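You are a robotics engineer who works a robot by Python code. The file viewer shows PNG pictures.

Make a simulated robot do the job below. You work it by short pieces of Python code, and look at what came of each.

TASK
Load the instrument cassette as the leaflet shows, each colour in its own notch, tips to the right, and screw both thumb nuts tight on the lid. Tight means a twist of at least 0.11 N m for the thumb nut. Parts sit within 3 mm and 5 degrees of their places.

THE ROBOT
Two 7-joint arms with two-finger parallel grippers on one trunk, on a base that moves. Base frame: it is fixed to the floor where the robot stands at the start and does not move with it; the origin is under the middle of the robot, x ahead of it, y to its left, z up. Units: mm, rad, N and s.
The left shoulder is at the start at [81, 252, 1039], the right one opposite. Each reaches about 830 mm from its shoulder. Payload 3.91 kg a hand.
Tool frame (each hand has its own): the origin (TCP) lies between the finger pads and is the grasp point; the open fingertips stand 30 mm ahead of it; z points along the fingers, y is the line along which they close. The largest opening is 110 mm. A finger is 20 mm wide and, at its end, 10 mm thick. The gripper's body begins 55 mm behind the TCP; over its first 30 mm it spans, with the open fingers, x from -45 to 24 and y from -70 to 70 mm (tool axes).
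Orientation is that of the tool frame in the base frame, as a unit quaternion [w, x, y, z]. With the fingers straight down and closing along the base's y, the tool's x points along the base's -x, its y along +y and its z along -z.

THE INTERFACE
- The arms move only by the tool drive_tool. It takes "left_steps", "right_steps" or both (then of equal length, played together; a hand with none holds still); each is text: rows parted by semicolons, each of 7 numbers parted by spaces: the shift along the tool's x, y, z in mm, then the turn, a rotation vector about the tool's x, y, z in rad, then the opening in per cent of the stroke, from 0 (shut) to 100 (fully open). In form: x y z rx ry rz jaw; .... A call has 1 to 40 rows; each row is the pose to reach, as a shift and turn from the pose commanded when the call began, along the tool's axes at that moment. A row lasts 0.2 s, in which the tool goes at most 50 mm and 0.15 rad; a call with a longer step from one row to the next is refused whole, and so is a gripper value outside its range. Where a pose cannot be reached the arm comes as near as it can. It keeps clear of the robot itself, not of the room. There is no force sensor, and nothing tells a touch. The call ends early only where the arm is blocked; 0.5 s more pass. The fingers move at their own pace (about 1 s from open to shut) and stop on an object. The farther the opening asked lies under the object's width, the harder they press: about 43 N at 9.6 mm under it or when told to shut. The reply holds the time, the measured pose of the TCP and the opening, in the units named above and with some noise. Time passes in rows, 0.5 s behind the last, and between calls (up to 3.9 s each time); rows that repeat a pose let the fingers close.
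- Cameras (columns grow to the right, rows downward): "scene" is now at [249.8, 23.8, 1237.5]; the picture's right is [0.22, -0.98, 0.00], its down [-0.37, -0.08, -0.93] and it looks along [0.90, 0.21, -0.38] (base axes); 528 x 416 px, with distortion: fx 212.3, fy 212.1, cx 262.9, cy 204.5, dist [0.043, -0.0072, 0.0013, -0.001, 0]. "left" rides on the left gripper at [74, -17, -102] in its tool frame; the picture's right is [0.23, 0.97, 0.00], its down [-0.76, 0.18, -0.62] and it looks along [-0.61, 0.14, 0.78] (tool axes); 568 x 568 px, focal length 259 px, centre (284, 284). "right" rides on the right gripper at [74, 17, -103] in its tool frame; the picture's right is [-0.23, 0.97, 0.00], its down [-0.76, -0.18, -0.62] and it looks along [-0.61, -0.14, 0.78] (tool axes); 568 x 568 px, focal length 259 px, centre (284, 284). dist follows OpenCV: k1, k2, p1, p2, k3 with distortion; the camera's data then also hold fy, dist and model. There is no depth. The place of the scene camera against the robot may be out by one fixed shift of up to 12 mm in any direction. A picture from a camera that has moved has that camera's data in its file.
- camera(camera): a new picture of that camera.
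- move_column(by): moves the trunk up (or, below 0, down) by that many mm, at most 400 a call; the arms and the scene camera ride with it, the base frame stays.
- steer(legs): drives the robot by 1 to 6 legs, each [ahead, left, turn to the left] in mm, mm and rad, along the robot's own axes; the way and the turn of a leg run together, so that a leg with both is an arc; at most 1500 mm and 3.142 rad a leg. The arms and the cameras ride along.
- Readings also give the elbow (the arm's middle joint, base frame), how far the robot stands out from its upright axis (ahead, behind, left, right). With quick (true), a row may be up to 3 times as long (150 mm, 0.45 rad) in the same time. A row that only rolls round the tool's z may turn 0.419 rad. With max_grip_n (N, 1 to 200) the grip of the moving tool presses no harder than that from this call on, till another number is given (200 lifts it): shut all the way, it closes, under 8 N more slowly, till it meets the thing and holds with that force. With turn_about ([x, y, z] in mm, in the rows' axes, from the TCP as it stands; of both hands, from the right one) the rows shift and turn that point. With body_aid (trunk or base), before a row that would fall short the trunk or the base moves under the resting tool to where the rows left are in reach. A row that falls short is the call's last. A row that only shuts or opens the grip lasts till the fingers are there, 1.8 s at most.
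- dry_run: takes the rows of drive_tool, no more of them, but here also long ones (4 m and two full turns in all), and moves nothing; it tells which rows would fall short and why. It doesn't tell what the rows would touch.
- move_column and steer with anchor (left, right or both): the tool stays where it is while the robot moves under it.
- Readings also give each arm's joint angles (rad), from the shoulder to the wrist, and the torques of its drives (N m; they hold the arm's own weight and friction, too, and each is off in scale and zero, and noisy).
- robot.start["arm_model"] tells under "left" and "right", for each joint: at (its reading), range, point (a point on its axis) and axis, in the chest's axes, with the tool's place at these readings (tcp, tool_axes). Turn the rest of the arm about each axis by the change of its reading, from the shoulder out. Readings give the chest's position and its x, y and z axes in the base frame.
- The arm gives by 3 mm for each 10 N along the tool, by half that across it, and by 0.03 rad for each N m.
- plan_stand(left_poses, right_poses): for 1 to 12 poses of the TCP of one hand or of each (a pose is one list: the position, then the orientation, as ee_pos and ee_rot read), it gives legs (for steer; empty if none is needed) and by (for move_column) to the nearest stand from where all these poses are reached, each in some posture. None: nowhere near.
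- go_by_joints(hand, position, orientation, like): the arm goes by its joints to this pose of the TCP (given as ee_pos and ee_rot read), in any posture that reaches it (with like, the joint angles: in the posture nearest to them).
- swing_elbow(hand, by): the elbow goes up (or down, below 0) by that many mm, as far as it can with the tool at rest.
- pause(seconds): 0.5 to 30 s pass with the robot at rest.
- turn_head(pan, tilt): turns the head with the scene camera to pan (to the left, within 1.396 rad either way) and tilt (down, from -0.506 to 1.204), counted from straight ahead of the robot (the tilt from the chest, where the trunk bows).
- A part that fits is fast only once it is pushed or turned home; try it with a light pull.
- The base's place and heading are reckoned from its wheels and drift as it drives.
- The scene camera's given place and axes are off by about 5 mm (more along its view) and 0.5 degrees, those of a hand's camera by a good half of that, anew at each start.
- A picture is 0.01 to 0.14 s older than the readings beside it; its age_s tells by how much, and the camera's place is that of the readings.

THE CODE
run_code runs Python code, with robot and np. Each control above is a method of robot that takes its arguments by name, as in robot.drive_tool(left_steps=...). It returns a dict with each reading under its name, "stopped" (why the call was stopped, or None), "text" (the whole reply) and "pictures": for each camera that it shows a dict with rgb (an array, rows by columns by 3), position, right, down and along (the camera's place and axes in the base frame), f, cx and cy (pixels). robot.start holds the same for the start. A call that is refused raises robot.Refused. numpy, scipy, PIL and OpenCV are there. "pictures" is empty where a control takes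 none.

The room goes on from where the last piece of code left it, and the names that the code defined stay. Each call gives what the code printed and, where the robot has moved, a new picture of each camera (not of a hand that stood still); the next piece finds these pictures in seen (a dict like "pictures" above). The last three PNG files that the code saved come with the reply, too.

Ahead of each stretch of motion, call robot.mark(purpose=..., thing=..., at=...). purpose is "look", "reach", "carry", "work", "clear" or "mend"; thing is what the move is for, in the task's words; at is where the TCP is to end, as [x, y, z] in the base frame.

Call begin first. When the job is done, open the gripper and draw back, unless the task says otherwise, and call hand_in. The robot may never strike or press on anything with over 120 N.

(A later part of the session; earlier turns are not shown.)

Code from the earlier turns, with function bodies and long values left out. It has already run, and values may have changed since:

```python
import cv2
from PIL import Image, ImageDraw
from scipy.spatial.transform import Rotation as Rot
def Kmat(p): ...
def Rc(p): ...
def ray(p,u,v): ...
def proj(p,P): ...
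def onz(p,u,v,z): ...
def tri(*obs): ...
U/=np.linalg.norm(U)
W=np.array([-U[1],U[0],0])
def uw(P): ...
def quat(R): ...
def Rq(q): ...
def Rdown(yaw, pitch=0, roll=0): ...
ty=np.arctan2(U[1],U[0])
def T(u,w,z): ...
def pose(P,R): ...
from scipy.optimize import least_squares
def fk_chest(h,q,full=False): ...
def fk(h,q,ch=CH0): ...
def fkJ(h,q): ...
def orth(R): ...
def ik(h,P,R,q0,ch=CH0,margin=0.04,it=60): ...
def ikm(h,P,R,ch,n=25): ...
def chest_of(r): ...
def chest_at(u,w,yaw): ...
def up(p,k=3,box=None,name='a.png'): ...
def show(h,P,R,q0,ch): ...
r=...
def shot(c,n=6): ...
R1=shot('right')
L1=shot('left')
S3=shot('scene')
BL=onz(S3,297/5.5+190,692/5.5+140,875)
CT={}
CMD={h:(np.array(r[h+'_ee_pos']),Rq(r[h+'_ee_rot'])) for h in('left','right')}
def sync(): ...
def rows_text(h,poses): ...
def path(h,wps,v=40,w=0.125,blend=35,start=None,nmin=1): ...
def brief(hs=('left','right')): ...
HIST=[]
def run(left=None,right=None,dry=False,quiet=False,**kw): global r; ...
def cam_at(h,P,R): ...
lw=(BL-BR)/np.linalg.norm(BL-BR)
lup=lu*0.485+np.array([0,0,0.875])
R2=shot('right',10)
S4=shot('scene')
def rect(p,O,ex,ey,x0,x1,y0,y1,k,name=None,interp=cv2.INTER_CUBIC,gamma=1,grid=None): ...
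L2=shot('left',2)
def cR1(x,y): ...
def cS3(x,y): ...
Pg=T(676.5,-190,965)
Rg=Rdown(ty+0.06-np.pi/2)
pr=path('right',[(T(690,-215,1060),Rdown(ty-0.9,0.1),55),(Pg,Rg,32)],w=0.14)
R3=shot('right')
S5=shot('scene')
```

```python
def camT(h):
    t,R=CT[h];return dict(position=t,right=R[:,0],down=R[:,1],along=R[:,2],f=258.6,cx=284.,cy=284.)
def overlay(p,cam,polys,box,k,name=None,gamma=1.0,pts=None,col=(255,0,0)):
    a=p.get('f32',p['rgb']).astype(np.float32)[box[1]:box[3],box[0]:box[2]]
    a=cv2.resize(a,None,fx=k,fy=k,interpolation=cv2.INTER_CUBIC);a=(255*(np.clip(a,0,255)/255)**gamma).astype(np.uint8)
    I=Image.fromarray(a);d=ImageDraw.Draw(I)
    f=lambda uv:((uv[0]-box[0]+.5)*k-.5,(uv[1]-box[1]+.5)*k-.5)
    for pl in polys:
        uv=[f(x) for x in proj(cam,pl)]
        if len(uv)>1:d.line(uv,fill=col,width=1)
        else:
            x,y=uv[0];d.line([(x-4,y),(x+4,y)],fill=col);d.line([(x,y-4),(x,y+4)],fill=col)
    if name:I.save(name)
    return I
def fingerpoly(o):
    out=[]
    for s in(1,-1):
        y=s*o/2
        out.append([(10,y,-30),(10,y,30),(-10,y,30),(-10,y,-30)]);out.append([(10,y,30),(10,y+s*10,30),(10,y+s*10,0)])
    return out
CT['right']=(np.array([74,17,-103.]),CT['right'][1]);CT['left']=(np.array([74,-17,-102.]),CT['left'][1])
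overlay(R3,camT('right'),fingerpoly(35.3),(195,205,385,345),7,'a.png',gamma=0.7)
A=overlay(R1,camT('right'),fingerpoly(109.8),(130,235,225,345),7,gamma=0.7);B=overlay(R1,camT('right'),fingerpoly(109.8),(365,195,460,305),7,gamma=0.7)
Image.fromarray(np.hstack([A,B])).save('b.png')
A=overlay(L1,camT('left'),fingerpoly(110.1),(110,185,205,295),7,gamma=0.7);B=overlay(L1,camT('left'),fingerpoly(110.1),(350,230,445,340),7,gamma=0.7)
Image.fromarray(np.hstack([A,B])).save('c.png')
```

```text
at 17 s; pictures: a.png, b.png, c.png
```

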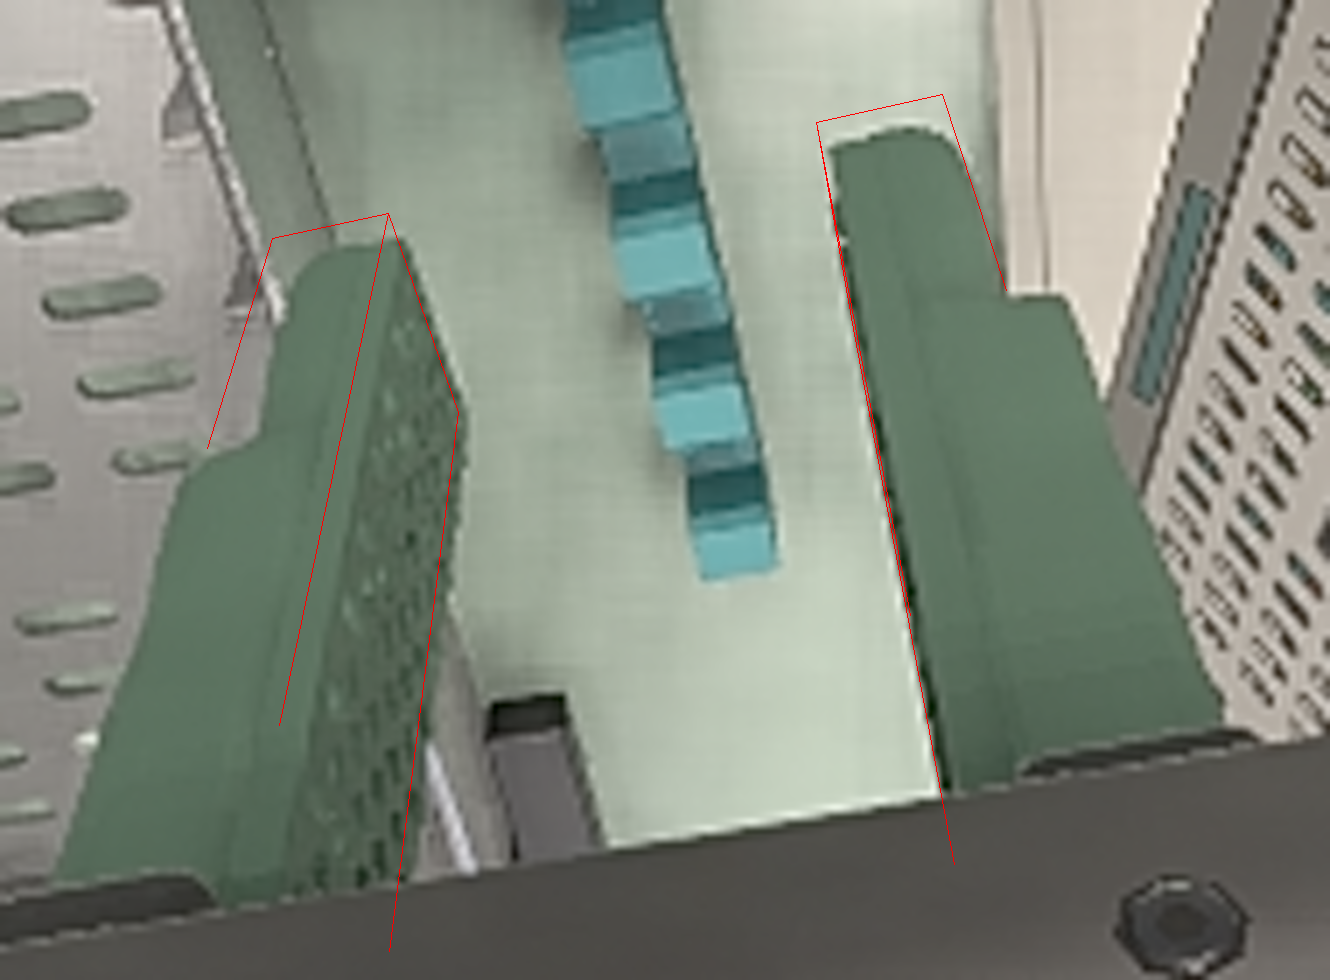

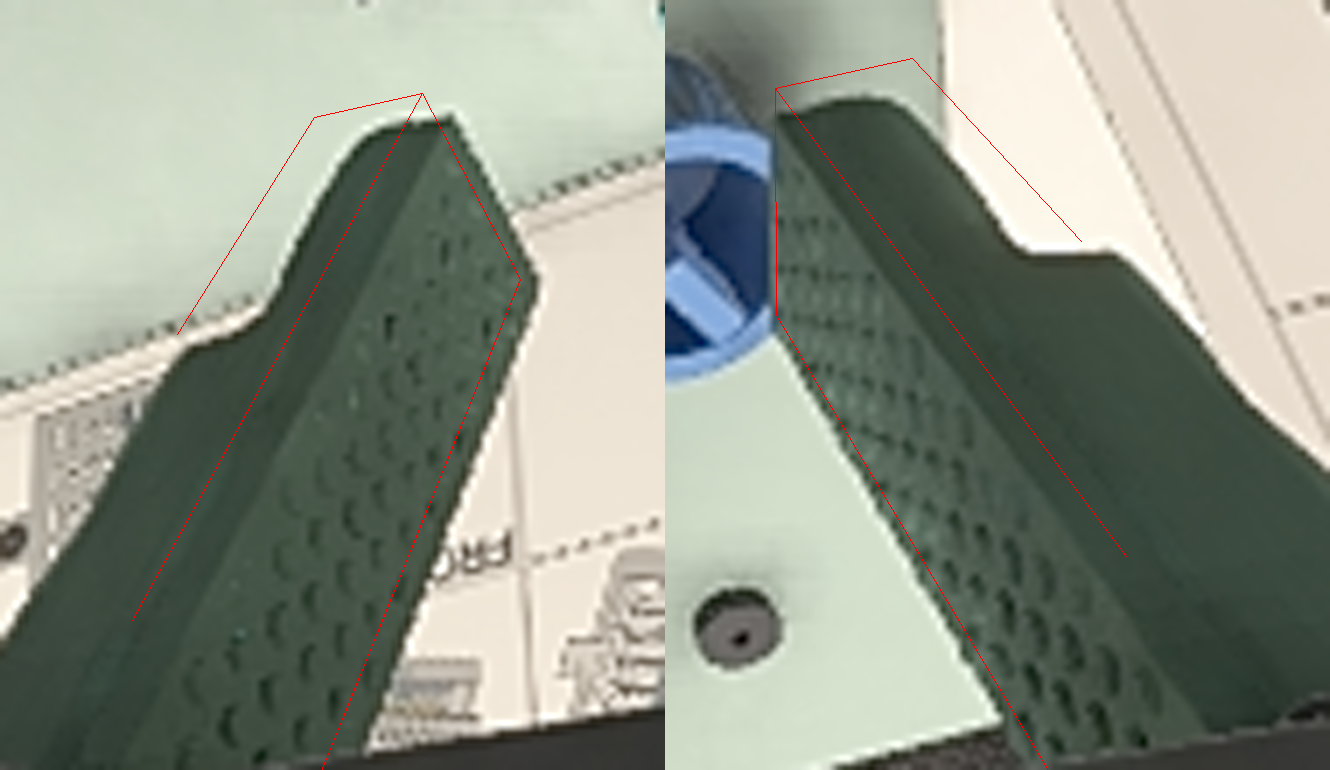

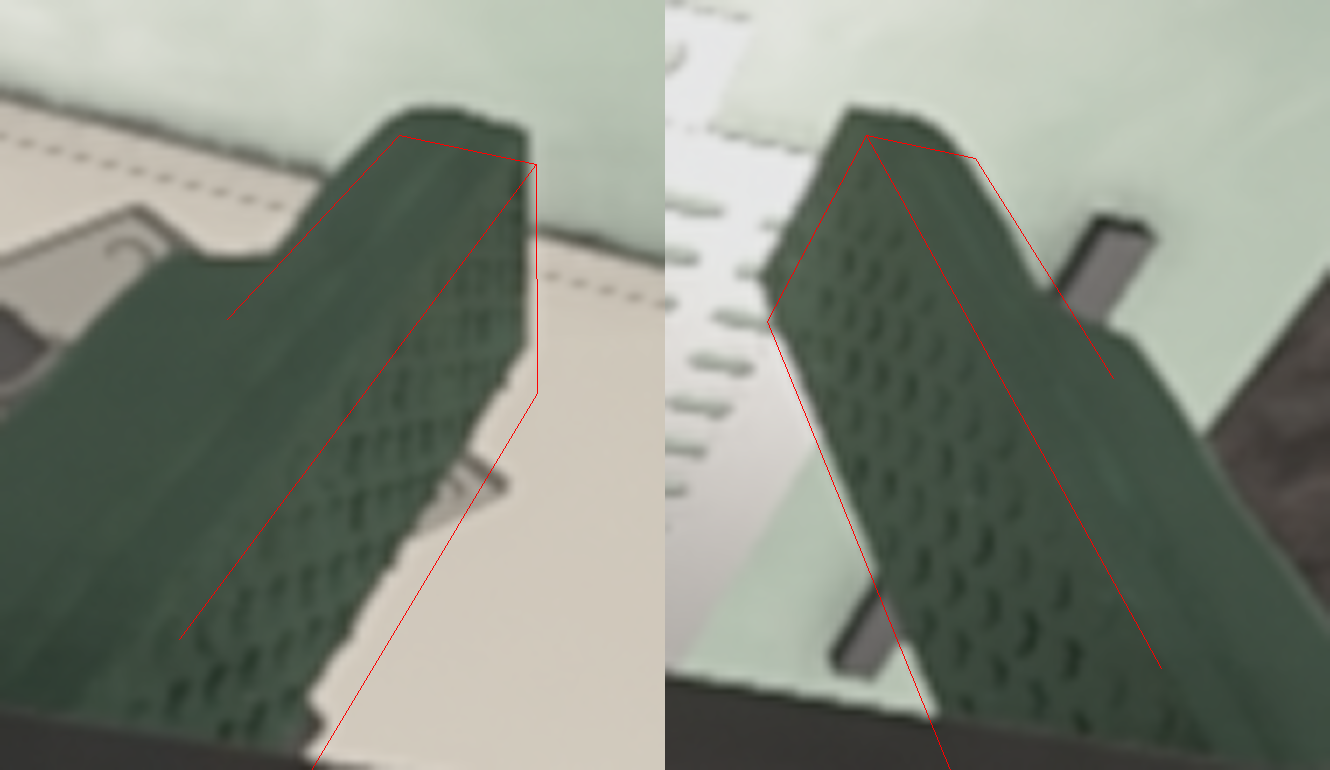

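```python
L3=shot('left',4)
def gray(p):return cv2.cvtColor(p['f32'],cv2.COLOR_RGB2GRAY)
def shiftof(a,b,box):
    A=gray(a)[box[1]:box[3],box[0]:box[2]];B=gray(b)[box[1]:box[3],box[0]:box[2]]
    w=np.eye(2,3,dtype=np.float32);_,w=cv2.findTransformECC(A,B,w,cv2.MOTION_TRANSLATION,(3,100,1e-6));return w[:,2]
for p in(L2,L3):
    X=onz(L1,290,150,900);print(p['position']-L1['position'],'pred',proj(p,X)[0]-[290,150],'real',shiftof(L1,p,(220,80,370,230)),shiftof(L1,p,(20,20,200,170)))
for p in(S4,S5):
    X=onz(S3,150,320,880);print(p['position']-S3['position'],'pred',proj(p,X)[0]-[150,320],'real',shiftof(S3,p,(20,280,230,400)))
def tiles(p,pts,k=12,h=9,gamma=0.6):
    out=[]
    for u,v in pts:
        a=cv2.getRectSubPix(p['f32'],(2*h+1,2*h+1),(float(u),float(v)));a=cv2.resize(a,None,fx=k,fy=k,interpolation=cv2.INTER_CUBIC)
        a=(255*(np.clip(a,0,255)/255)**gamma).astype(np.uint8);c=a.shape[0]//2
        a[c,c-10:c+10]=(255,0,0);a[c-10:c+10,c]=(255,0,0);a[:2]=255;a[:,:2]=255;out.append(a)
    return np.hstack(out)
SCR={'right':[(121,373),(184,364),(364,338),(449,325)],'left':[(110,312),(202,326),(393,354),(460,365)]}
Image.fromarray(np.vstack([tiles(R3,SCR['right'],k=10,h=14),tiles(L1,SCR['left'],k=10,h=14)])).save('a.png')
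```

```text
[-1.5 -0.7  2.2] pred [0.423 0.915] real [-0.287  0.133] [0.213 0.068]
[-1.3 -0.7  2. ] pred [0.42  0.894] real [-0.3    0.208] [0.006 0.133]
[ 1.2  0.3 -1.6] pred [-0.418  0.505] real [-0.551  0.469]
[ 1.3  0.2 -1.7] pred [-0.48  0.5 ] real [-0.623  0.528]
at 17 s; pictures: a.png
```

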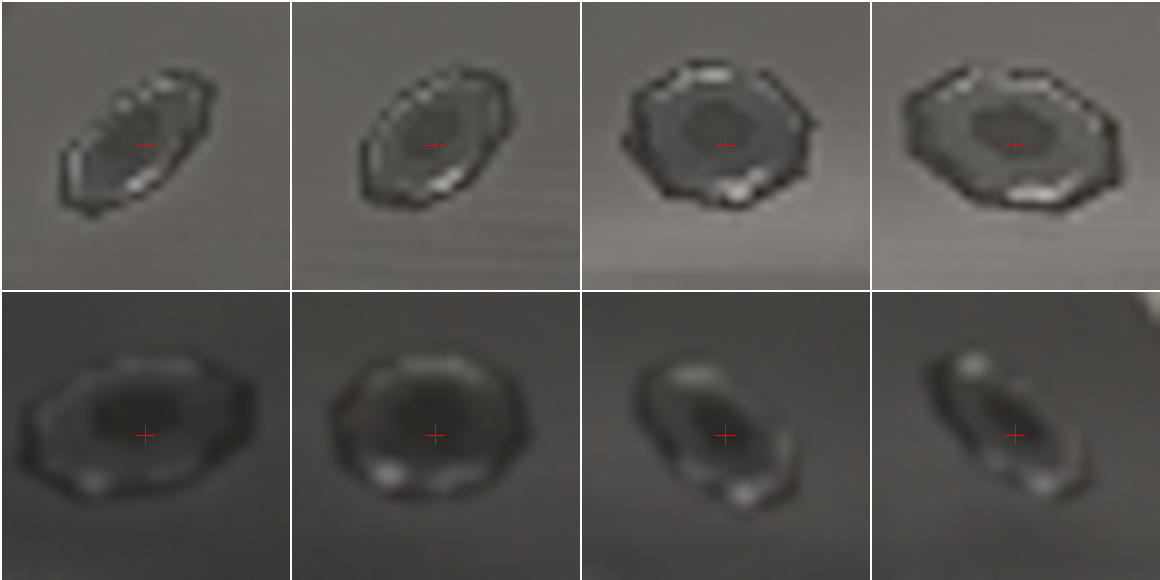

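```python
# given camera-in-tool (mirror symmetric)
def givenCT(h):
    s=1 if h=='right' else -1
    al=np.array([-0.6075,-0.141*s,0.7817]);ri=np.array([-0.2265*s,0.974,0]);ri-=al*(ri@al)/(al@al)
    al/=np.linalg.norm(al);ri/=np.linalg.norm(ri)
    return np.array([74,17.*s,-102.5]),np.array([ri,np.cross(al,ri),al]).T
GCT={h:givenCT(h) for h in('left','right')}
def tool_given(p):
    t,R=GCT[p['cam']];Rt=Rc(p)@R.T;return p['position']-Rt@t,Rt
def z2p(box,k,x,y):return (box[0]+(x+.5)/k-.5,box[1]+(y+.5)/k-.5)
TOBS=[] # (hand, fn(params)->tool point, uv, sigma)
def addfinger(h,o,side,near,uv,s=0.5):TOBS.append((h,lambda g,o=o,side=side,near=near:np.array([g['hw']*near,side*(o/2+g['do']),g['tz']]),uv,s))
addfinger('right',35.3,-1,1,z2p((195,205),7,402,240));addfinger('right',35.3,-1,-1,z2p((195,205),7,467,418),.8);addfinger('right',35.3,1,1,z2p((195,205),7,829,148))
addfinger('right',109.8,-1,1,z2p((130,235),7,452,117));addfinger('right',109.8,-1,-1,z2p((130,235),7,539,280));addfinger('right',109.8,1,1,z2p((365,195),7,112,117));addfinger('right',109.8,1,-1,z2p((365,195),7,109,322),1)
addfinger('left',110.1,-1,1,z2p((110,185),7,527,131));addfinger('left',110.1,-1,-1,z2p((110,185),7,527,345),.8);addfinger('left',110.1,1,1,z2p((350,230),7,184,107));addfinger('left',110.1,1,-1,z2p((350,230),7,94,277))
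for h,offs in dict(right=[(-1,-.2),(-.1,-.7),(-.6,-1.5),(-.1,-1.3)],left=[(-1.1,-2.2),(-.5,-2.2),(-.7,-.7),(-.5,-1.2)]).items():
    for (u,v),(du,dv),(sg,key) in zip(SCR[h],offs,[(-1,'s1'),(-1,'s2'),(1,'s2'),(1,'s1')]):
        TOBS.append((h,lambda g,sg=sg,key=key:np.array([g['sx'],sg*g[key],g['sz']]),(u+du,v+dv),.4))
G=dict(hw=9.,do=0.,tz=30.,sx=12.,sz=-60.,s1=50.,s2=28.,cx=594.,cy=-122.,cz=877.,cyaw=ty+0.005,px=12.,py=23.,y0=-5.,du=-0.5,dv=-0.5)
GPRI=dict(hw=(9.5,1),do=(0,.4),tz=(30,.4),sx=(12,20),sz=(-60,10),px=(12,.05),py=(23,.5),y0=(-5,1e-2),du=(-.5,.3),dv=(-.5,.3))
HE={h:np.zeros(6) for h in GCT}
def he(h,d=None):
    d=HE[h] if d is None else d;t,R=GCT[h];return t+d[:3],cv2.Rodrigues(d[3:])[0]@R
def casT(g=None):
    g=g or G;a=g['cyaw'];ey=np.array([np.cos(a),np.sin(a),0]);ex=np.array([ey[1],-ey[0],0]);return np.array([g['cx'],g['cy'],g['cz']]),np.array([ex,ey,[0,0,1]]).T
def C2B(P,g=None):o,R=casT(g);return o+np.array(P,float)@R.T
def B2C(P):o,R=casT();return (np.array(P,float)-o)@R
def mkcam(P,R,g=None):
    g=g or G;return dict(position=P,right=R[:,0],down=R[:,1],along=R[:,2],f=258.6,cx=284+g['du'],cy=284+g['dv'])
def toolpose(p,d=None):
    d=p.get('d',np.zeros(6)) if d is None else d;P,R=tool_given(p);return P+d[:3],cv2.Rodrigues(d[3:])[0]@R
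def cal(p):
    P,R=toolpose(p);t,Rh=he(p['cam']);q=dict(p);q.update(mkcam(P+R@t,R@Rh));return q
def calT(p):
    t,Rh=he(p['cam']);q=dict(p);q.update(mkcam(t,Rh));return q
def calC(p):
    q=cal(p);o,R=casT();q.update(mkcam(B2C(q['position']),R.T@Rc(q)));return q
def pj(P,R,X,g):
    c=(X-P)@R;return np.c_[258.6*c[:,0]/c[:,2]+284+g['du'],258.6*c[:,1]/c[:,2]+284+g['dv']]
SLOTS=[(i,j) for i in range(-7,8) if abs(i)!=3 for j in range(-2,3)]
def slotP(ij,g=None):
    g=g or G;ij=np.array(ij,float).reshape(-1,2);return np.c_[ij[:,0]*g['px'],g['y0']+ij[:,1]*g['py'],np.zeros(len(ij))]
EX,EY,EZ=np.eye(3)
def stadium(k,a=2.25,b=7.5,n=(4.5,10)):
    xs=np.arange(-n[0]*k,n[0]*k+1)/k;ys=np.arange(-n[1]*k,n[1]*k+1)/k;X,Y=np.meshgrid(xs,ys)
    Yc=np.sign(Y)*np.maximum(np.abs(Y)-(b-a),0);rr=np.hypot(X,Yc)+1e-9;w=np.exp(-(rr-a)**2/(2*.35**2))
    return w,X/rr,Yc/rr
def find_slots(p,search=4,thr=0.45,skip=lambda i,j:False):
    q=calC(p);k=6;im=rect(q,np.zeros(3),EX,EY,-100,100,-75,65,k).astype(np.float32)
    im=cv2.GaussianBlur(im,(0,0),1.2);gx=cv2.Sobel(im,cv2.CV_32F,1,0);gy=cv2.Sobel(im,cv2.CV_32F,0,1)
    xx,xy,yy=(gx*gx).sum(2),(gx*gy).sum(2),(gy*gy).sum(2);m=np.sqrt(xx+yy)+1e-6
    w,nx,ny=stadium(k);F=lambda A,T_:cv2.filter2D(A,-1,T_.astype(np.float32))
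    num=F(xx/m,w*nx*nx)+2*F(xy/m,w*nx*ny)+F(yy/m,w*ny*ny);den=np.sqrt(F(m*m,np.ones_like(w))*(w*w).sum())+1e-3
    sc=num/den;out=[]
    for ij in SLOTS:
        if skip(*ij):continue
        X=slotP(ij)[0];uv=proj(q,X)[0]
        if not(8<uv[0]<560 and 8<uv[1]<560):continue
        a,b=int(round((X[0]+100)*k)),int(round((65-X[1])*k));s=int(search*k)
        sub=sc[b-s:b+s+1,a-s:a+s+1];y,x=np.unravel_index(sub.argmax(),sub.shape)
        if sub.max()<thr or min(x,y)==0 or max(x,y)==2*s:continue
        fx=.5*(sub[y,x-1]-sub[y,x+1])/(sub[y,x-1]-2*sub[y,x]+sub[y,x+1]);fy=.5*(sub[y-1,x]-sub[y+1,x])/(sub[y-1,x]-2*sub[y,x]+sub[y+1,x])
        Xm=np.array([(a-s+x+fx)/k-100,65-(b-s+y+fy)/k,0]);out.append((ij,proj(q,Xm)[0],sub.max(),Xm-X))
    if len(out)>4:
        D=np.array([o[3] for o in out]);med=np.median(D,0);out=[o for o in out if np.linalg.norm(o[3]-med)<1.6]
    p['slots']=out;return out
for p in(R1,R3):
    o=find_slots(p,5.5);print(len(o),np.median([x[3] for x in o],0),np.std([x[3] for x in o],0),np.median([x[2] for x in o]))
```

```text
52 [-0.335  1.493  0.   ] [0.375 0.216 0.   ] 0.6636737477023475
53 [ 4.932 -1.21   0.   ] [0.231 0.342 0.   ] 0.600998585985682
at 17 s; pictures: none, as the robot has not moved
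```

```python
SHOTS=[R1,R3];R1['sig']=(1.0,.003)
PTS={};POBS=[] # free points in the base frame: name->xyz ; obs (shot,name,uv,sigma)
def BA(verbose=True,freeG=None,freeHE=True,shots=None):
    shots=shots or SHOTS;gk=list(G) if freeG is None else freeG;ids=[id(p) for p in shots]
    ob=[o for o in POBS if id(o[0]) in ids];pk=sorted({o[1] for o in ob});hs=list(HE) if freeHE else []
    x0=np.concatenate([[G[k] for k in gk]]+[HE[h] for h in hs]+[p.get('d',np.zeros(6)) for p in shots]+[PTS[k] for k in pk])
    tg=[tool_given(p) for p in shots];pre=[(np.array([o[0] for o in p.get('slots',[])]),np.array([o[1] for o in p.get('slots',[])])) for p in shots]
    def unp(x):
        g=dict(G);g.update(zip(gk,x));n=len(gk);H=dict(HE)
        for h in hs:H[h]=x[n:n+6];n+=6
        D=x[n:n+6*len(shots)].reshape(-1,6);n+=6*len(shots);return g,H,D,dict(zip(pk,x[n:].reshape(-1,3)))
    def f(x,parts=False):
        g,H,D,Pp=unp(x);res={};HH={h:he(h,H[h]) for h in H}
        res['g']=np.array([(g[k]-m)/s for k,(m,s) in GPRI.items()])
        res['he']=np.concatenate([H[h]/np.array([2.5]*3+[.005]*3) for h in H])
        res['tool']=np.concatenate([(pj(*HH[h],fn(g)[None],g)[0]-uv)/s for h,fn,uv,s in TOBS])
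        cams={}
        for n,p in enumerate(shots):
            s=p.get('sig',(.6,.002));res[f'd{n}']=D[n]/np.array([s[0]]*3+[s[1]]*3)
            P=tg[n][0]+D[n][:3];R=cv2.Rodrigues(D[n][3:])[0]@tg[n][1];t,Rh=HH[p['cam']];cams[id(p)]=c=(P+R@t,R@Rh)
            if len(pre[n][0]):
                X=C2B(slotP(pre[n][0],g),g)+p.get('shift',0)
                e=((pj(*c,X,g)-pre[n][1])/.45).ravel();res[f's{n}']=np.sign(e)*np.sqrt(2*(np.sqrt(1+e*e)-1))
        if ob:res['p']=np.concatenate([(pj(*cams[id(p)],Pp[k][None],g)[0]-uv)/s for p,k,uv,s in ob])
        return res if parts else np.concatenate(list(res.values()))
    s=least_squares(f,x0,x_scale='jac',max_nfev=25);g,H,D,Pp=unp(s.x);G.update({k:float(v) for k,v in g.items()});HE.update(H);PTS.update(Pp)
    for p,d in zip(shots,D):p['d']=d
    if verbose:
        sd=np.sqrt(np.diag(np.linalg.pinv(s.jac.T@s.jac)));print({k:(round(G[k],3),round(float(e),2)) for k,e in zip(gk,sd)})
        for n,h in enumerate(hs):print(h,HE[h][:3],HE[h][3:]*1e3,'sd',sd[len(gk)+6*n:len(gk)+6*n+3])
        for p,d in zip(shots,D):print('  shot',p['cam'],p['r']['time'],d[:3],d[3:]*1e3)
        print({k:round(float(np.sqrt(np.mean(v**2))),2) for k,v in f(s.x,True).items() if k[0]!='d'})
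    return f(s.x,True)
BA(False)
for p in SHOTS:find_slots(p,2)
res=BA();print(res['tool'].reshape(-1,2).T)
up(R3,6,(225,90,335,300),'a.png');up(R3,7,(0,180,150,340),'b.png');up(R3,7,(0,55,250,180),'c.png')
```

```text
{'hw': (9.2, 0.13), 'do': (0.31, 0.21), 'tz': (30.122, 0.39), 'sx': (23.307, 0.63), 'sz': (-62.618, 0.73), 's1': (44.995, 0.52), 's2': (24.681, 0.29), 'cx': (592.466, 0.67), 'cy': (-123.265, 0.77), 'cz': (879.709, 1.19), 'cyaw': (0.159, 0.0), 'px': (11.975, 0.04), 'py': (22.949, 0.08), 'y0': (-5.0, 0.01), 'du': (-0.507, 0.26), 'dv': (-0.511, 0.29)}
left [-2.06   0.67  -2.022] [-1.409  3.171 -3.901] sd [0.488 0.34  0.707]
right [ 3.933 -0.133 -2.578] [-0.154 -3.991  4.542] sd [0.477 0.35  0.709]
  shot right 11.1 [-0.145 -0.483  0.505] [-2.567  0.178  0.246]
  shot right 17.2 [ 0.052  0.174 -0.182] [ 0.    -0.172 -0.316]
{'g': 0.38, 'he': 0.79, 'tool': 0.39, 's0': 0.17, 's1': 0.2}
[[ 1.183  0.178 -0.121  0.08   0.1   -0.823  0.103 -0.479 -0.26   0.515  0.45  -0.319 -0.005 -0.18   0.298  0.538 -0.543 -0.335  0.241]
 [-0.154 -0.469  0.19   0.096  0.524  0.152 -0.342 -0.355 -0.463 -0.055  0.609 -0.242 -0.272  0.088  0.262  0.028  0.422 -0.025 -0.38 ]]
at 17 s; pictures: a.png, b.png, c.png
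```

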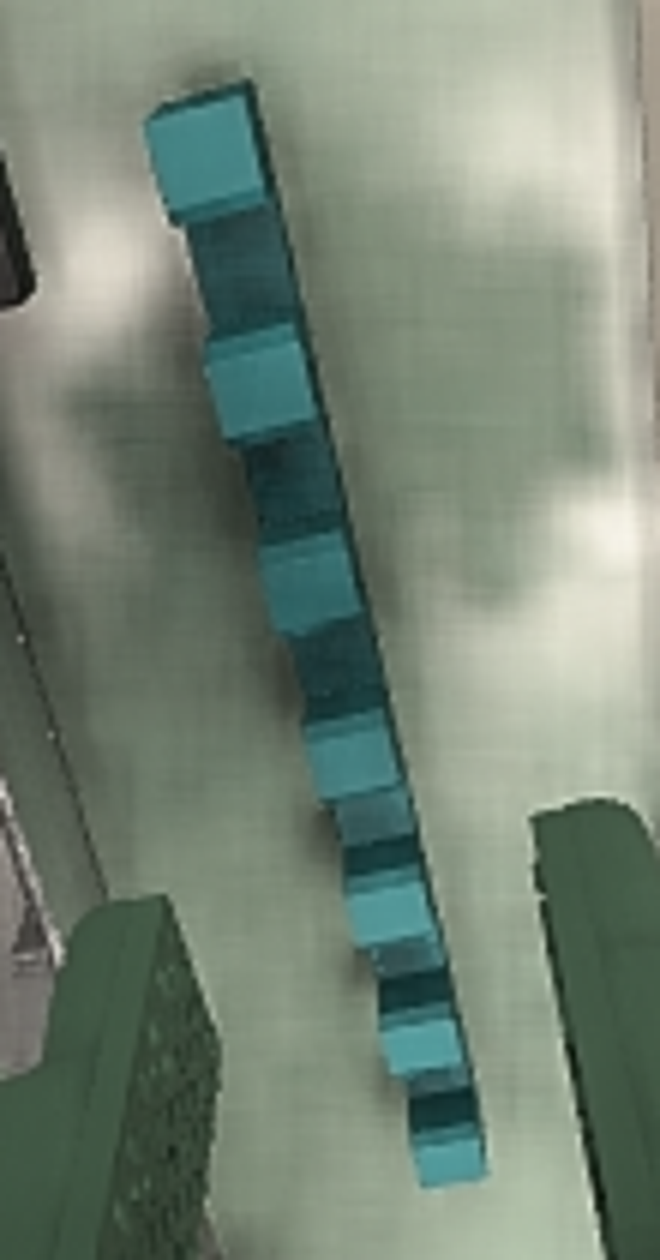

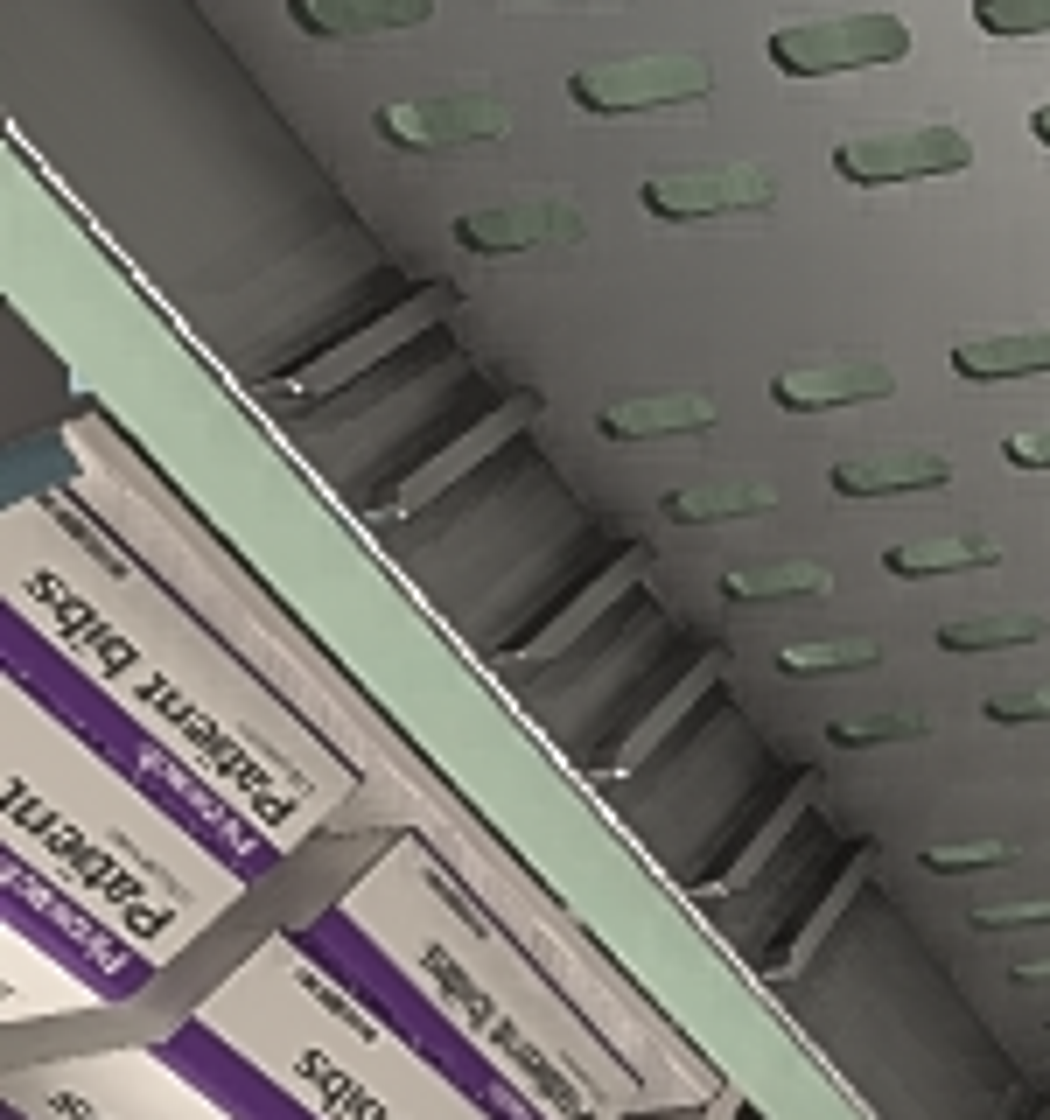

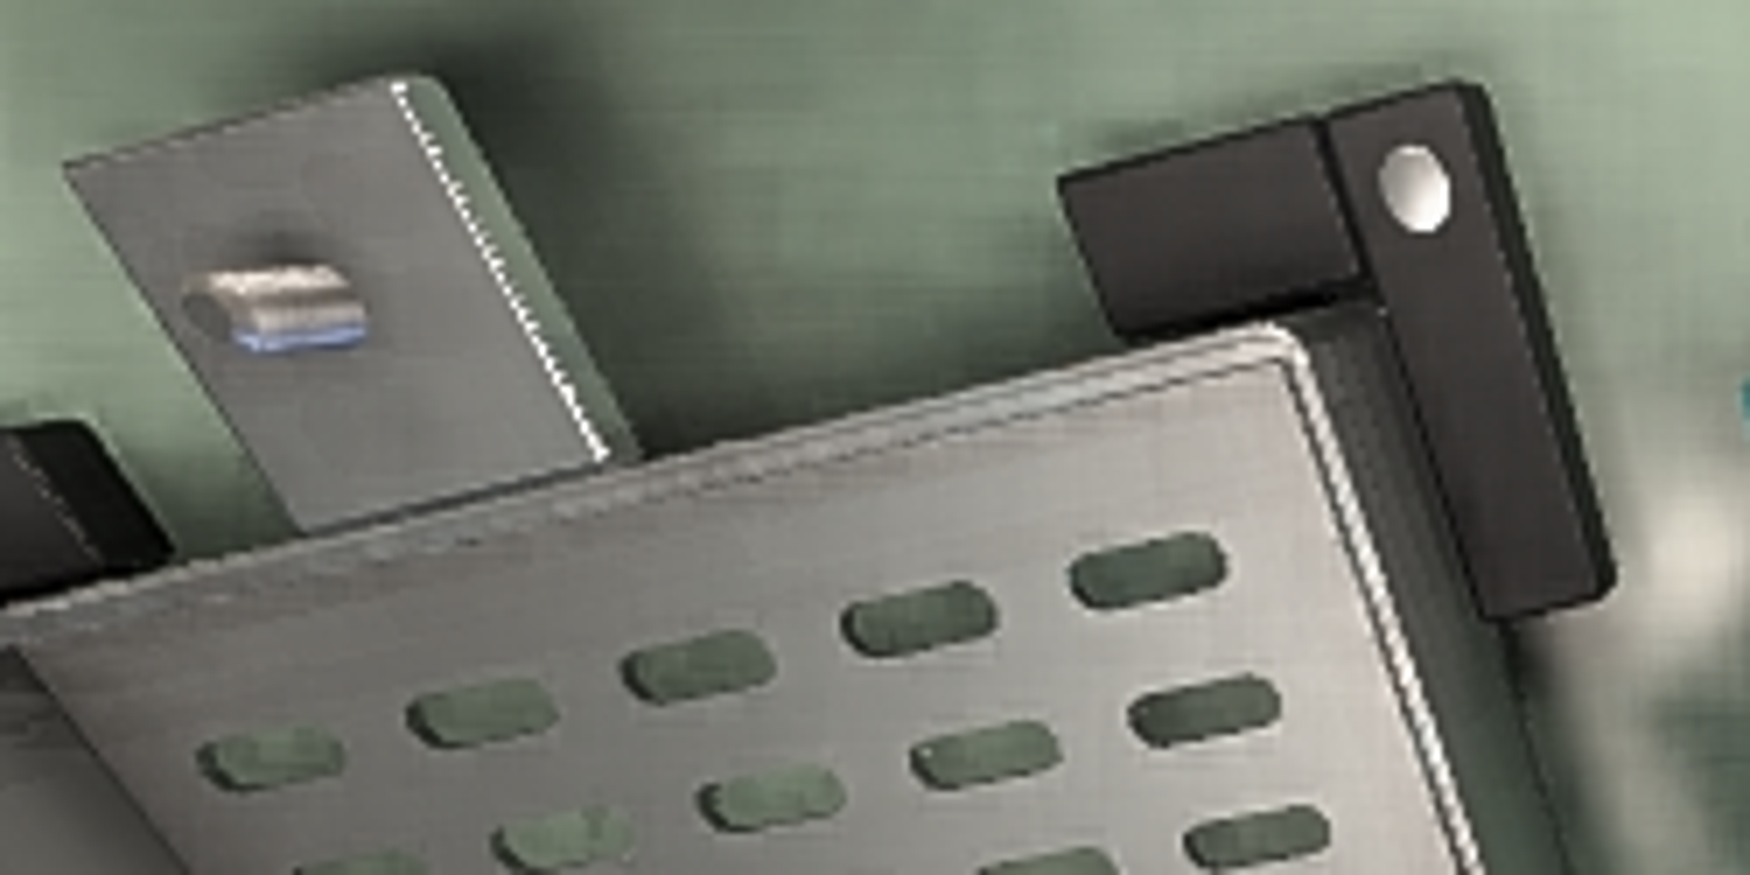

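```python
c1,c3=calC(R1),calC(R3)
a1=lambda x,y:(c1,*z2p((90,20),4,x,y))
tt=[]
for a,b in zip([(838,750),(790,771),(738,792),(688,811),(641,833),(597,854),(552,875)],[(205,155),(260,385),(310,588),(353,762),(391,915),(423,1046),(450,1160)]):
    X,e=tri(a1(*a),(c3,*z2p((225,90),6,*b)));tt.append(X);print(X,e)
for n,a,b in[('screwBL',(863,649),(1416,188)),('rimBL',(836,651),(1288,340)),('studtop',(810,421),(212,312)),('tabF',(827,351),(66,163)),('tabB',(856,442),(398,85))]:
    print(n,tri(a1(*a),(c3,*z2p((0,55),7,*b))))
A=rect(c3,np.array([0,0,13.]),EX,EY,-100,55,90,125,8,grid=10);B=rect(c1,np.array([0,0,13.]),EX,EY,-100,55,90,125,8,grid=10)
Image.fromarray(np.vstack([A,B])).save('a.png')
A=rect(c3,np.array([0,0,0.]),EX,EY,-60,60,-85,-50,10,grid=5,gamma=.6);B=rect(c1,np.array([0,0,0.]),EX,EY,-60,60,50,85,10,grid=5,gamma=1.2);C=rect(c3,np.array([0,0,24.]),EX,EY,-60,60,-85,-50,10,grid=5,gamma=.7)
Image.fromarray(np.vstack([A,B,C])).save('b.png')
```

```text
[-85.505 105.738  15.664] [0.0, 0.0]
[-65.623 106.657  16.103] [0.4, 0.4]
[-44.054 107.642  14.93 ] [0.3, 0.3]
[-22.35  108.538  13.127] [0.5, 0.5]
[ -1.548 109.736  14.374] [0.5, 0.5]
[ 18.259 110.863  15.906] [0.5, 0.5]
[ 38.943 112.029  16.088] [0.0, 0.0]
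screwBL (array([-105.723,   77.336,    6.843]), [0.2, 0.2])
rimBL (array([-97.972,  68.884,  24.578]), [0.5, 0.5])
studtop (array([-113.124,    0.747,   37.15 ]), [0.1, 0.1])
tabF (array([-123.55 ,  -12.205,   25.264]), [0.1, 0.1])
tabB (array([-123.695,   12.842,   23.308]), [0.4, 0.4])
at 17 s; pictures: a.png, b.png
```

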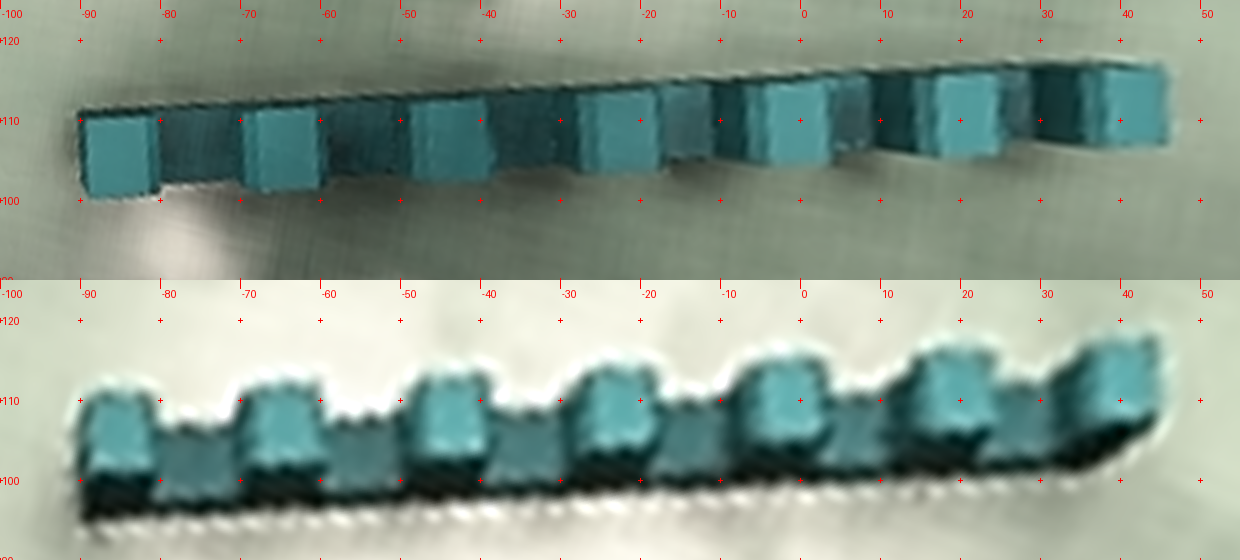

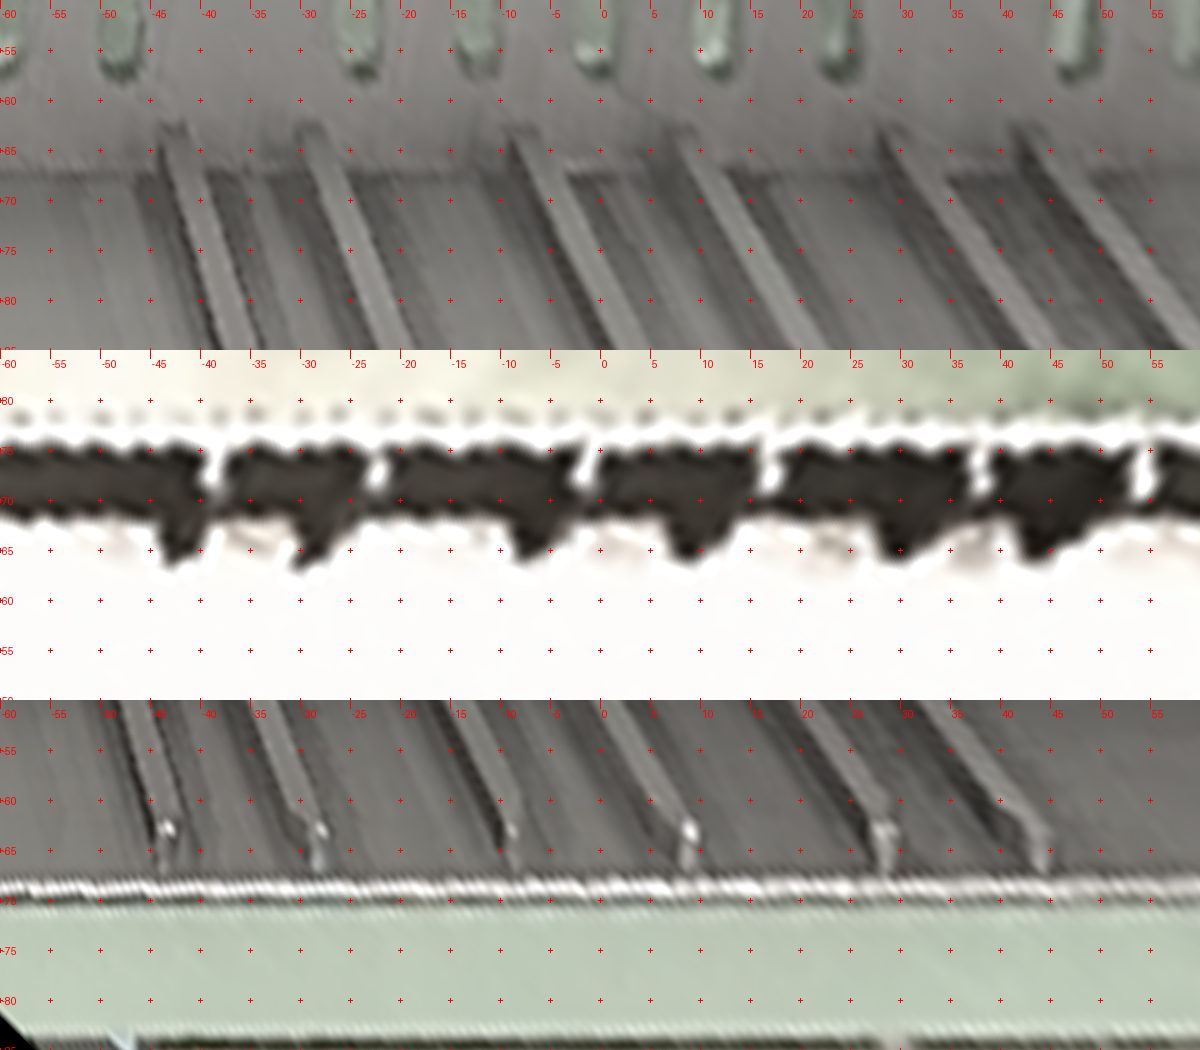

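```python
def resync(p):
    P,R=toolpose(p);h=p['cam'];print('resync',h,P-CMD[h][0],1e3*Rot.from_matrix(R@CMD[h][1].T).as_rotvec());CMD[h]=(P,R)
def CY(a,pitch=0,roll=0):return Rdown(G['cyaw']+a,pitch,roll)
def mk(purpose,thing,P):robot.mark(purpose=purpose,thing=thing,at=[round(float(x),1) for x in P])
resync(R3)
Pg=C2B([-22.8,108.8,31]);Rg=CY(0.0505-np.pi/2)
pr=path('right',[(Pg+[0,0,25],Rg,26),(Pg,Rg,24)],v=25)+[(Pg,Rg,0)]
mk('reach','rack behind the cassette',Pg);run(right=pr)
R4=shot('right')
if 6<r['right_opening']<11.5:
    Pp=C2B([36,0.4,33+24.3+7]);Rp=CY(0)
    pr=path('right',[(Pg+[0,0,48],Rg,0),(C2B([0,55,88]),CY(-0.85),0),(Pp+[0,0,14],Rp,0),(Pp,Rp,0)],w=0.14,v=35)
    run(right=pr,dry=True);mk('carry','rack into the right guides of the cassette',Pp);run(right=pr)
    R5=shot('right');up(R5,2.4,(0,0,568,400),'b.png')
up(R4,2.4,(0,0,568,400),'a.png')
```

```text
resync right [-0.041 -1.693 -0.431] [1.97  0.118 0.795]
NOTE ["right joints allow a turn about the tool's z of: [3.84, -2.443]", 'stopped in row 6 (right hand): the arm was blocked; the commanded pose is now the measured one']
right t 19.1 P [701.  -81.1 927.5] dev [ 4.716  2.428 16.791] rot dev [ 0.004 -0.027 -0.004] open 0.0 
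   q [1.593, 0.246, -1.649, 1.541, -1.798, 1.426, -0.445] tq [13.88, -0.21, 6.72, 1.18, -0.01, 0.04, -0.08] elbow [595.4, -371.8, 1166.0]
STOPPED stopped in row 6 (right hand): the arm was blocked; the commanded pose is now the measured one
at 19 s; pictures: scene, right, a.png
```

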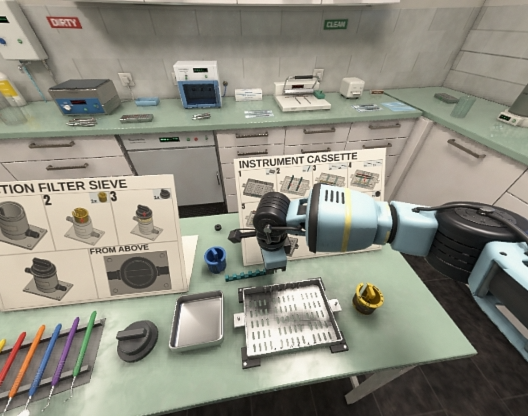

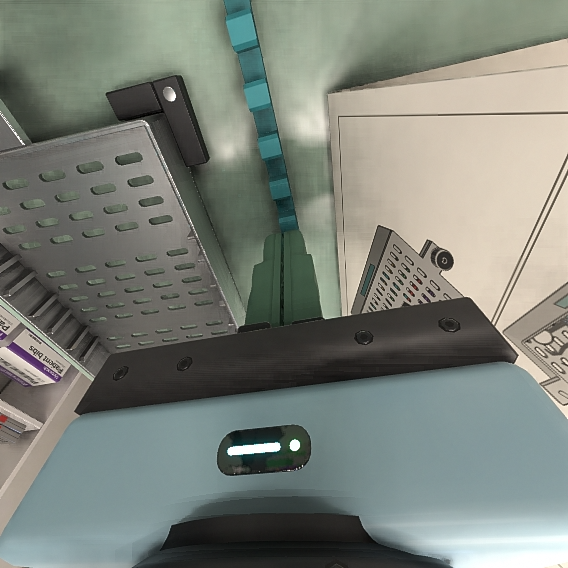

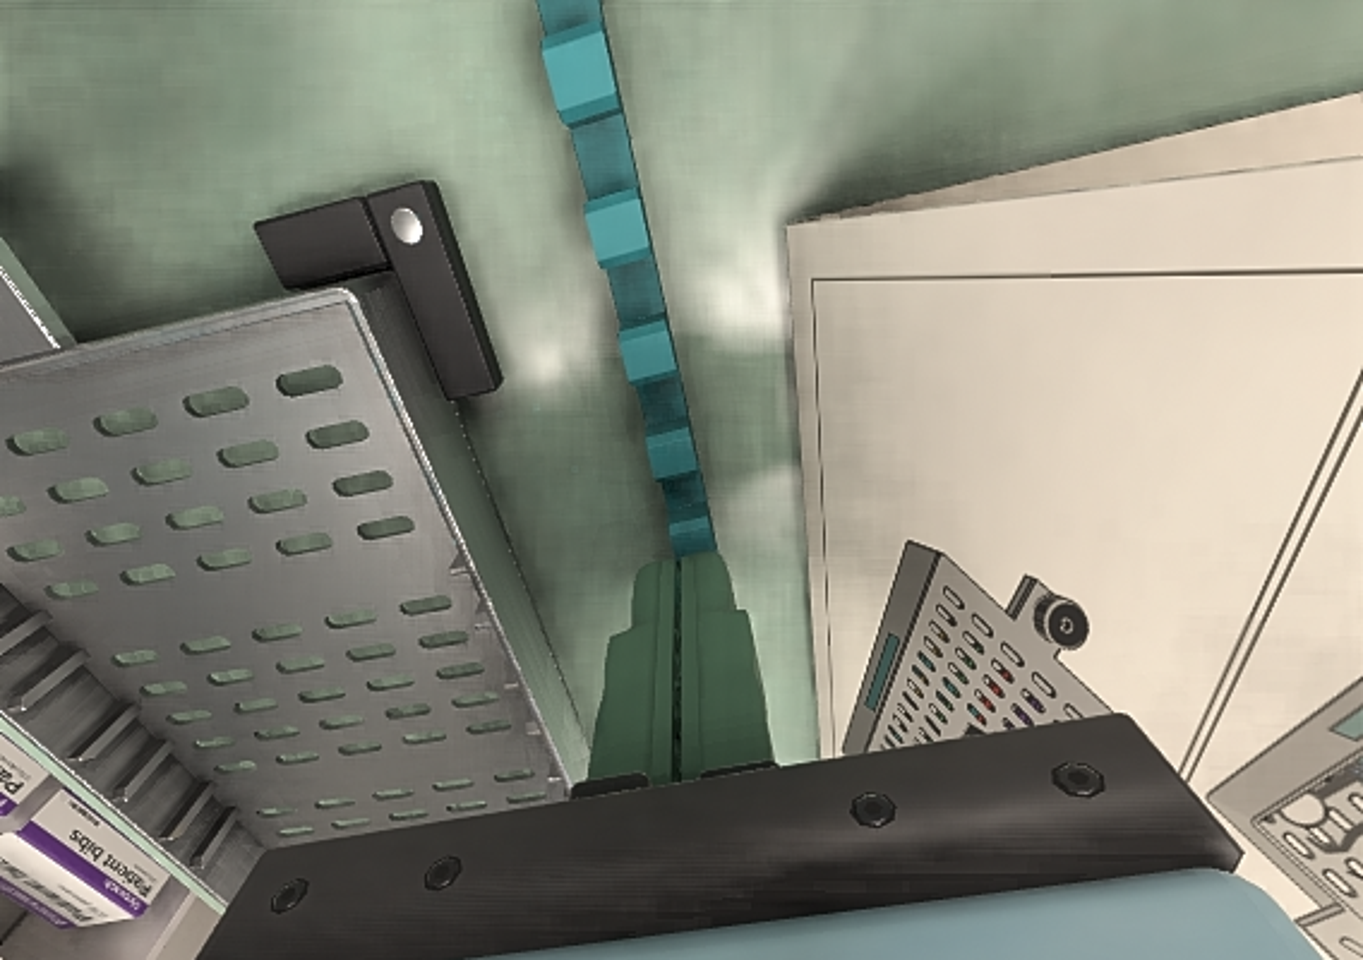

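```python
print(HIST[-1][1]['text']);print(HIST[-2][1]['text'])
print([(round(float(x[0][2]-Pg[2]),1),round(x[2],1)) for x in pr])
S6=shot('scene')
o=find_slots(R4,4);print(len(o),np.median([x[3] for x in o],0));SHOTS.append(R4);BA();
print('tool in cassette',B2C(toolpose(R4)[0]),Rot.from_matrix(toolpose(R4)[1]@Rg.T).as_rotvec())
c4=calC(R4)
A=rect(c4,np.array([0,0,15.]),EX,EY,-150,5,85,130,8,grid=10);B=rect(calC(R3),np.array([0,0,15.]),EX,EY,-150,5,85,130,8,grid=10)
Image.fromarray(np.vstack([A,B])).save('a.png')
Image.fromarray(np.hstack([np.array(up(S5,5,(190,150,330,330),'b.png')),np.array(up(S6,5,(190,150,330,330),'b.png'))])).save('b.png')
```

```text
time: 19.1
left_ee_pos: [504.3, 569.3, 1078.9]
left_ee_rot: [0.0, -0.083, 0.997, 0.0]
left_opening: 110.1
left_joint angles: [1.183, 1.901, -1.052, 1.756, 1.744, -1.464, 0.052]
left_joint torques: [3.55, 11.64, 8.72, -0.48, -0.05, -0.12, 0.0]
left_elbow: [200.7, 506.9, 1295.8]
right_ee_pos: [701.0, -81.1, 927.5]
right_ee_rot: [0.009, 0.631, 0.776, 0.01]
right_opening: 0.0
right_joint angles: [1.593, 0.246, -1.649, 1.541, -1.798, 1.426, -0.445]
right_joint torques: [13.88, -0.21, 6.72, 1.18, -0.01, 0.04, -0.08]
right_elbow: [595.4, -371.8, 1166.0]
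right joints allow a turn about the tool's z of: [3.84, -2.443]
trunk travel left (down, up): [-490.0, 25.0]
robot x, y, heading: [244.4, -67.4, 0.008]
stands out: [515.0, 280.0, 707.0, 366.0]
chest position: [250.1, -68.6, 1241.0]
chest axes: [[0.9731, 0.0107, -0.2301], [-0.011, 0.9999, 0.0], [0.2301, 0.0026, 0.9732]]
head pan, tilt: [0.0, 0.721]
stopped in row 6 (right hand): the arm was blocked; the commanded pose is now the measured one
time: 17.2
left_ee_pos: [505.1, 570.5, 1080.5]
left_ee_rot: [0.0, -0.083, 0.997, 0.0]
left_opening: 110.1
left_joint angles: [1.183, 1.899, -1.049, 1.754, 1.742, -1.47, 0.052]
left_joint torques: [3.25, 10.94, 8.46, -0.66, -0.15, -0.06, -0.01]
left_elbow: [200.7, 506.9, 1295.8]
right_ee_pos: [696.2, -84.0, 965.5]
right_ee_rot: [0.0, 0.626, 0.78, 0.001]
right_opening: 35.3
right_joint angles: [1.646, 0.262, -1.613, 1.58, -1.723, 1.489, -0.45]
right_joint torques: [15.72, -0.87, 8.07, 0.94, 0.02, -0.03, -0.06]
right_elbow: [595.6, -375.0, 1182.2]
right joints allow a turn about the tool's z of: [3.491, -2.443]
trunk travel left (down, up): [-491.0, 24.0]
robot x, y, heading: [244.5, -67.5, 0.008]
stands out: [512.0, 280.0, 707.0, 370.0]
chest position: [250.0, -68.7, 1241.5]
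chest axes: [[0.9735, 0.0106, -0.2285], [-0.0109, 0.9999, 0.0], [0.2285, 0.0025, 0.9735]]
head pan, tilt: [0.0, 0.721]
[(49.6, 31.1), (36.5, 28.6), (17.4, 25.8), (4.3, 24.3), (-0.0, 24.0), (0.0, 0)]
code25:54: RuntimeWarning: invalid value encountered in sqrt
  num=F(xx/m,w*nx*nx)+2*F(xy/m,w*nx*ny)+F(yy/m,w*ny*ny);den=np.sqrt(F(m*m,np.ones_like(w))*(w*w).sum())+1e-3
48 [ 0.162 -0.217  0.   ]
{'hw': (9.203, 0.13), 'do': (0.324, 0.21), 'tz': (30.125, 0.39), 'sx': (23.216, 0.61), 'sz': (-62.524, 0.72), 's1': (45.123, 0.49), 's2': (24.753, 0.28), 'cx': (592.226, 0.55), 'cy': (-123.467, 0.67), 'cz': (879.643, 1.02), 'cyaw': (0.158, 0.0), 'px': (11.977, 0.04), 'py': (22.946, 0.08), 'y0': (-5.0, 0.01), 'du': (-0.501, 0.26), 'dv': (-0.505, 0.28)}
left [-2.011  0.596 -2.028] [-1.691  2.903 -4.138] sd [0.464 0.329 0.704]
right [ 4.001 -0.03  -2.569] [ 0.329 -4.428  4.939] sd [0.446 0.329 0.703]
  shot right 11.1 [-0.281 -0.565  0.392] [-2.576  0.531 -0.327]
  shot right 17.2 [-0.141 -0.079 -0.28 ] [ 0.065 -0.425 -0.622]
  shot right 19.1 [0.242 0.282 0.14 ] [-0.431  0.684  0.495]
{'g': 0.38, 'he': 0.81, 'tool': 0.39, 's0': 0.17, 's1': 0.2, 's2': 0.25}
tool in cassette [-24.013 114.874  47.789] [ 0.005 -0.027 -0.003]
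at 19 s; pictures: a.png, b.png
```

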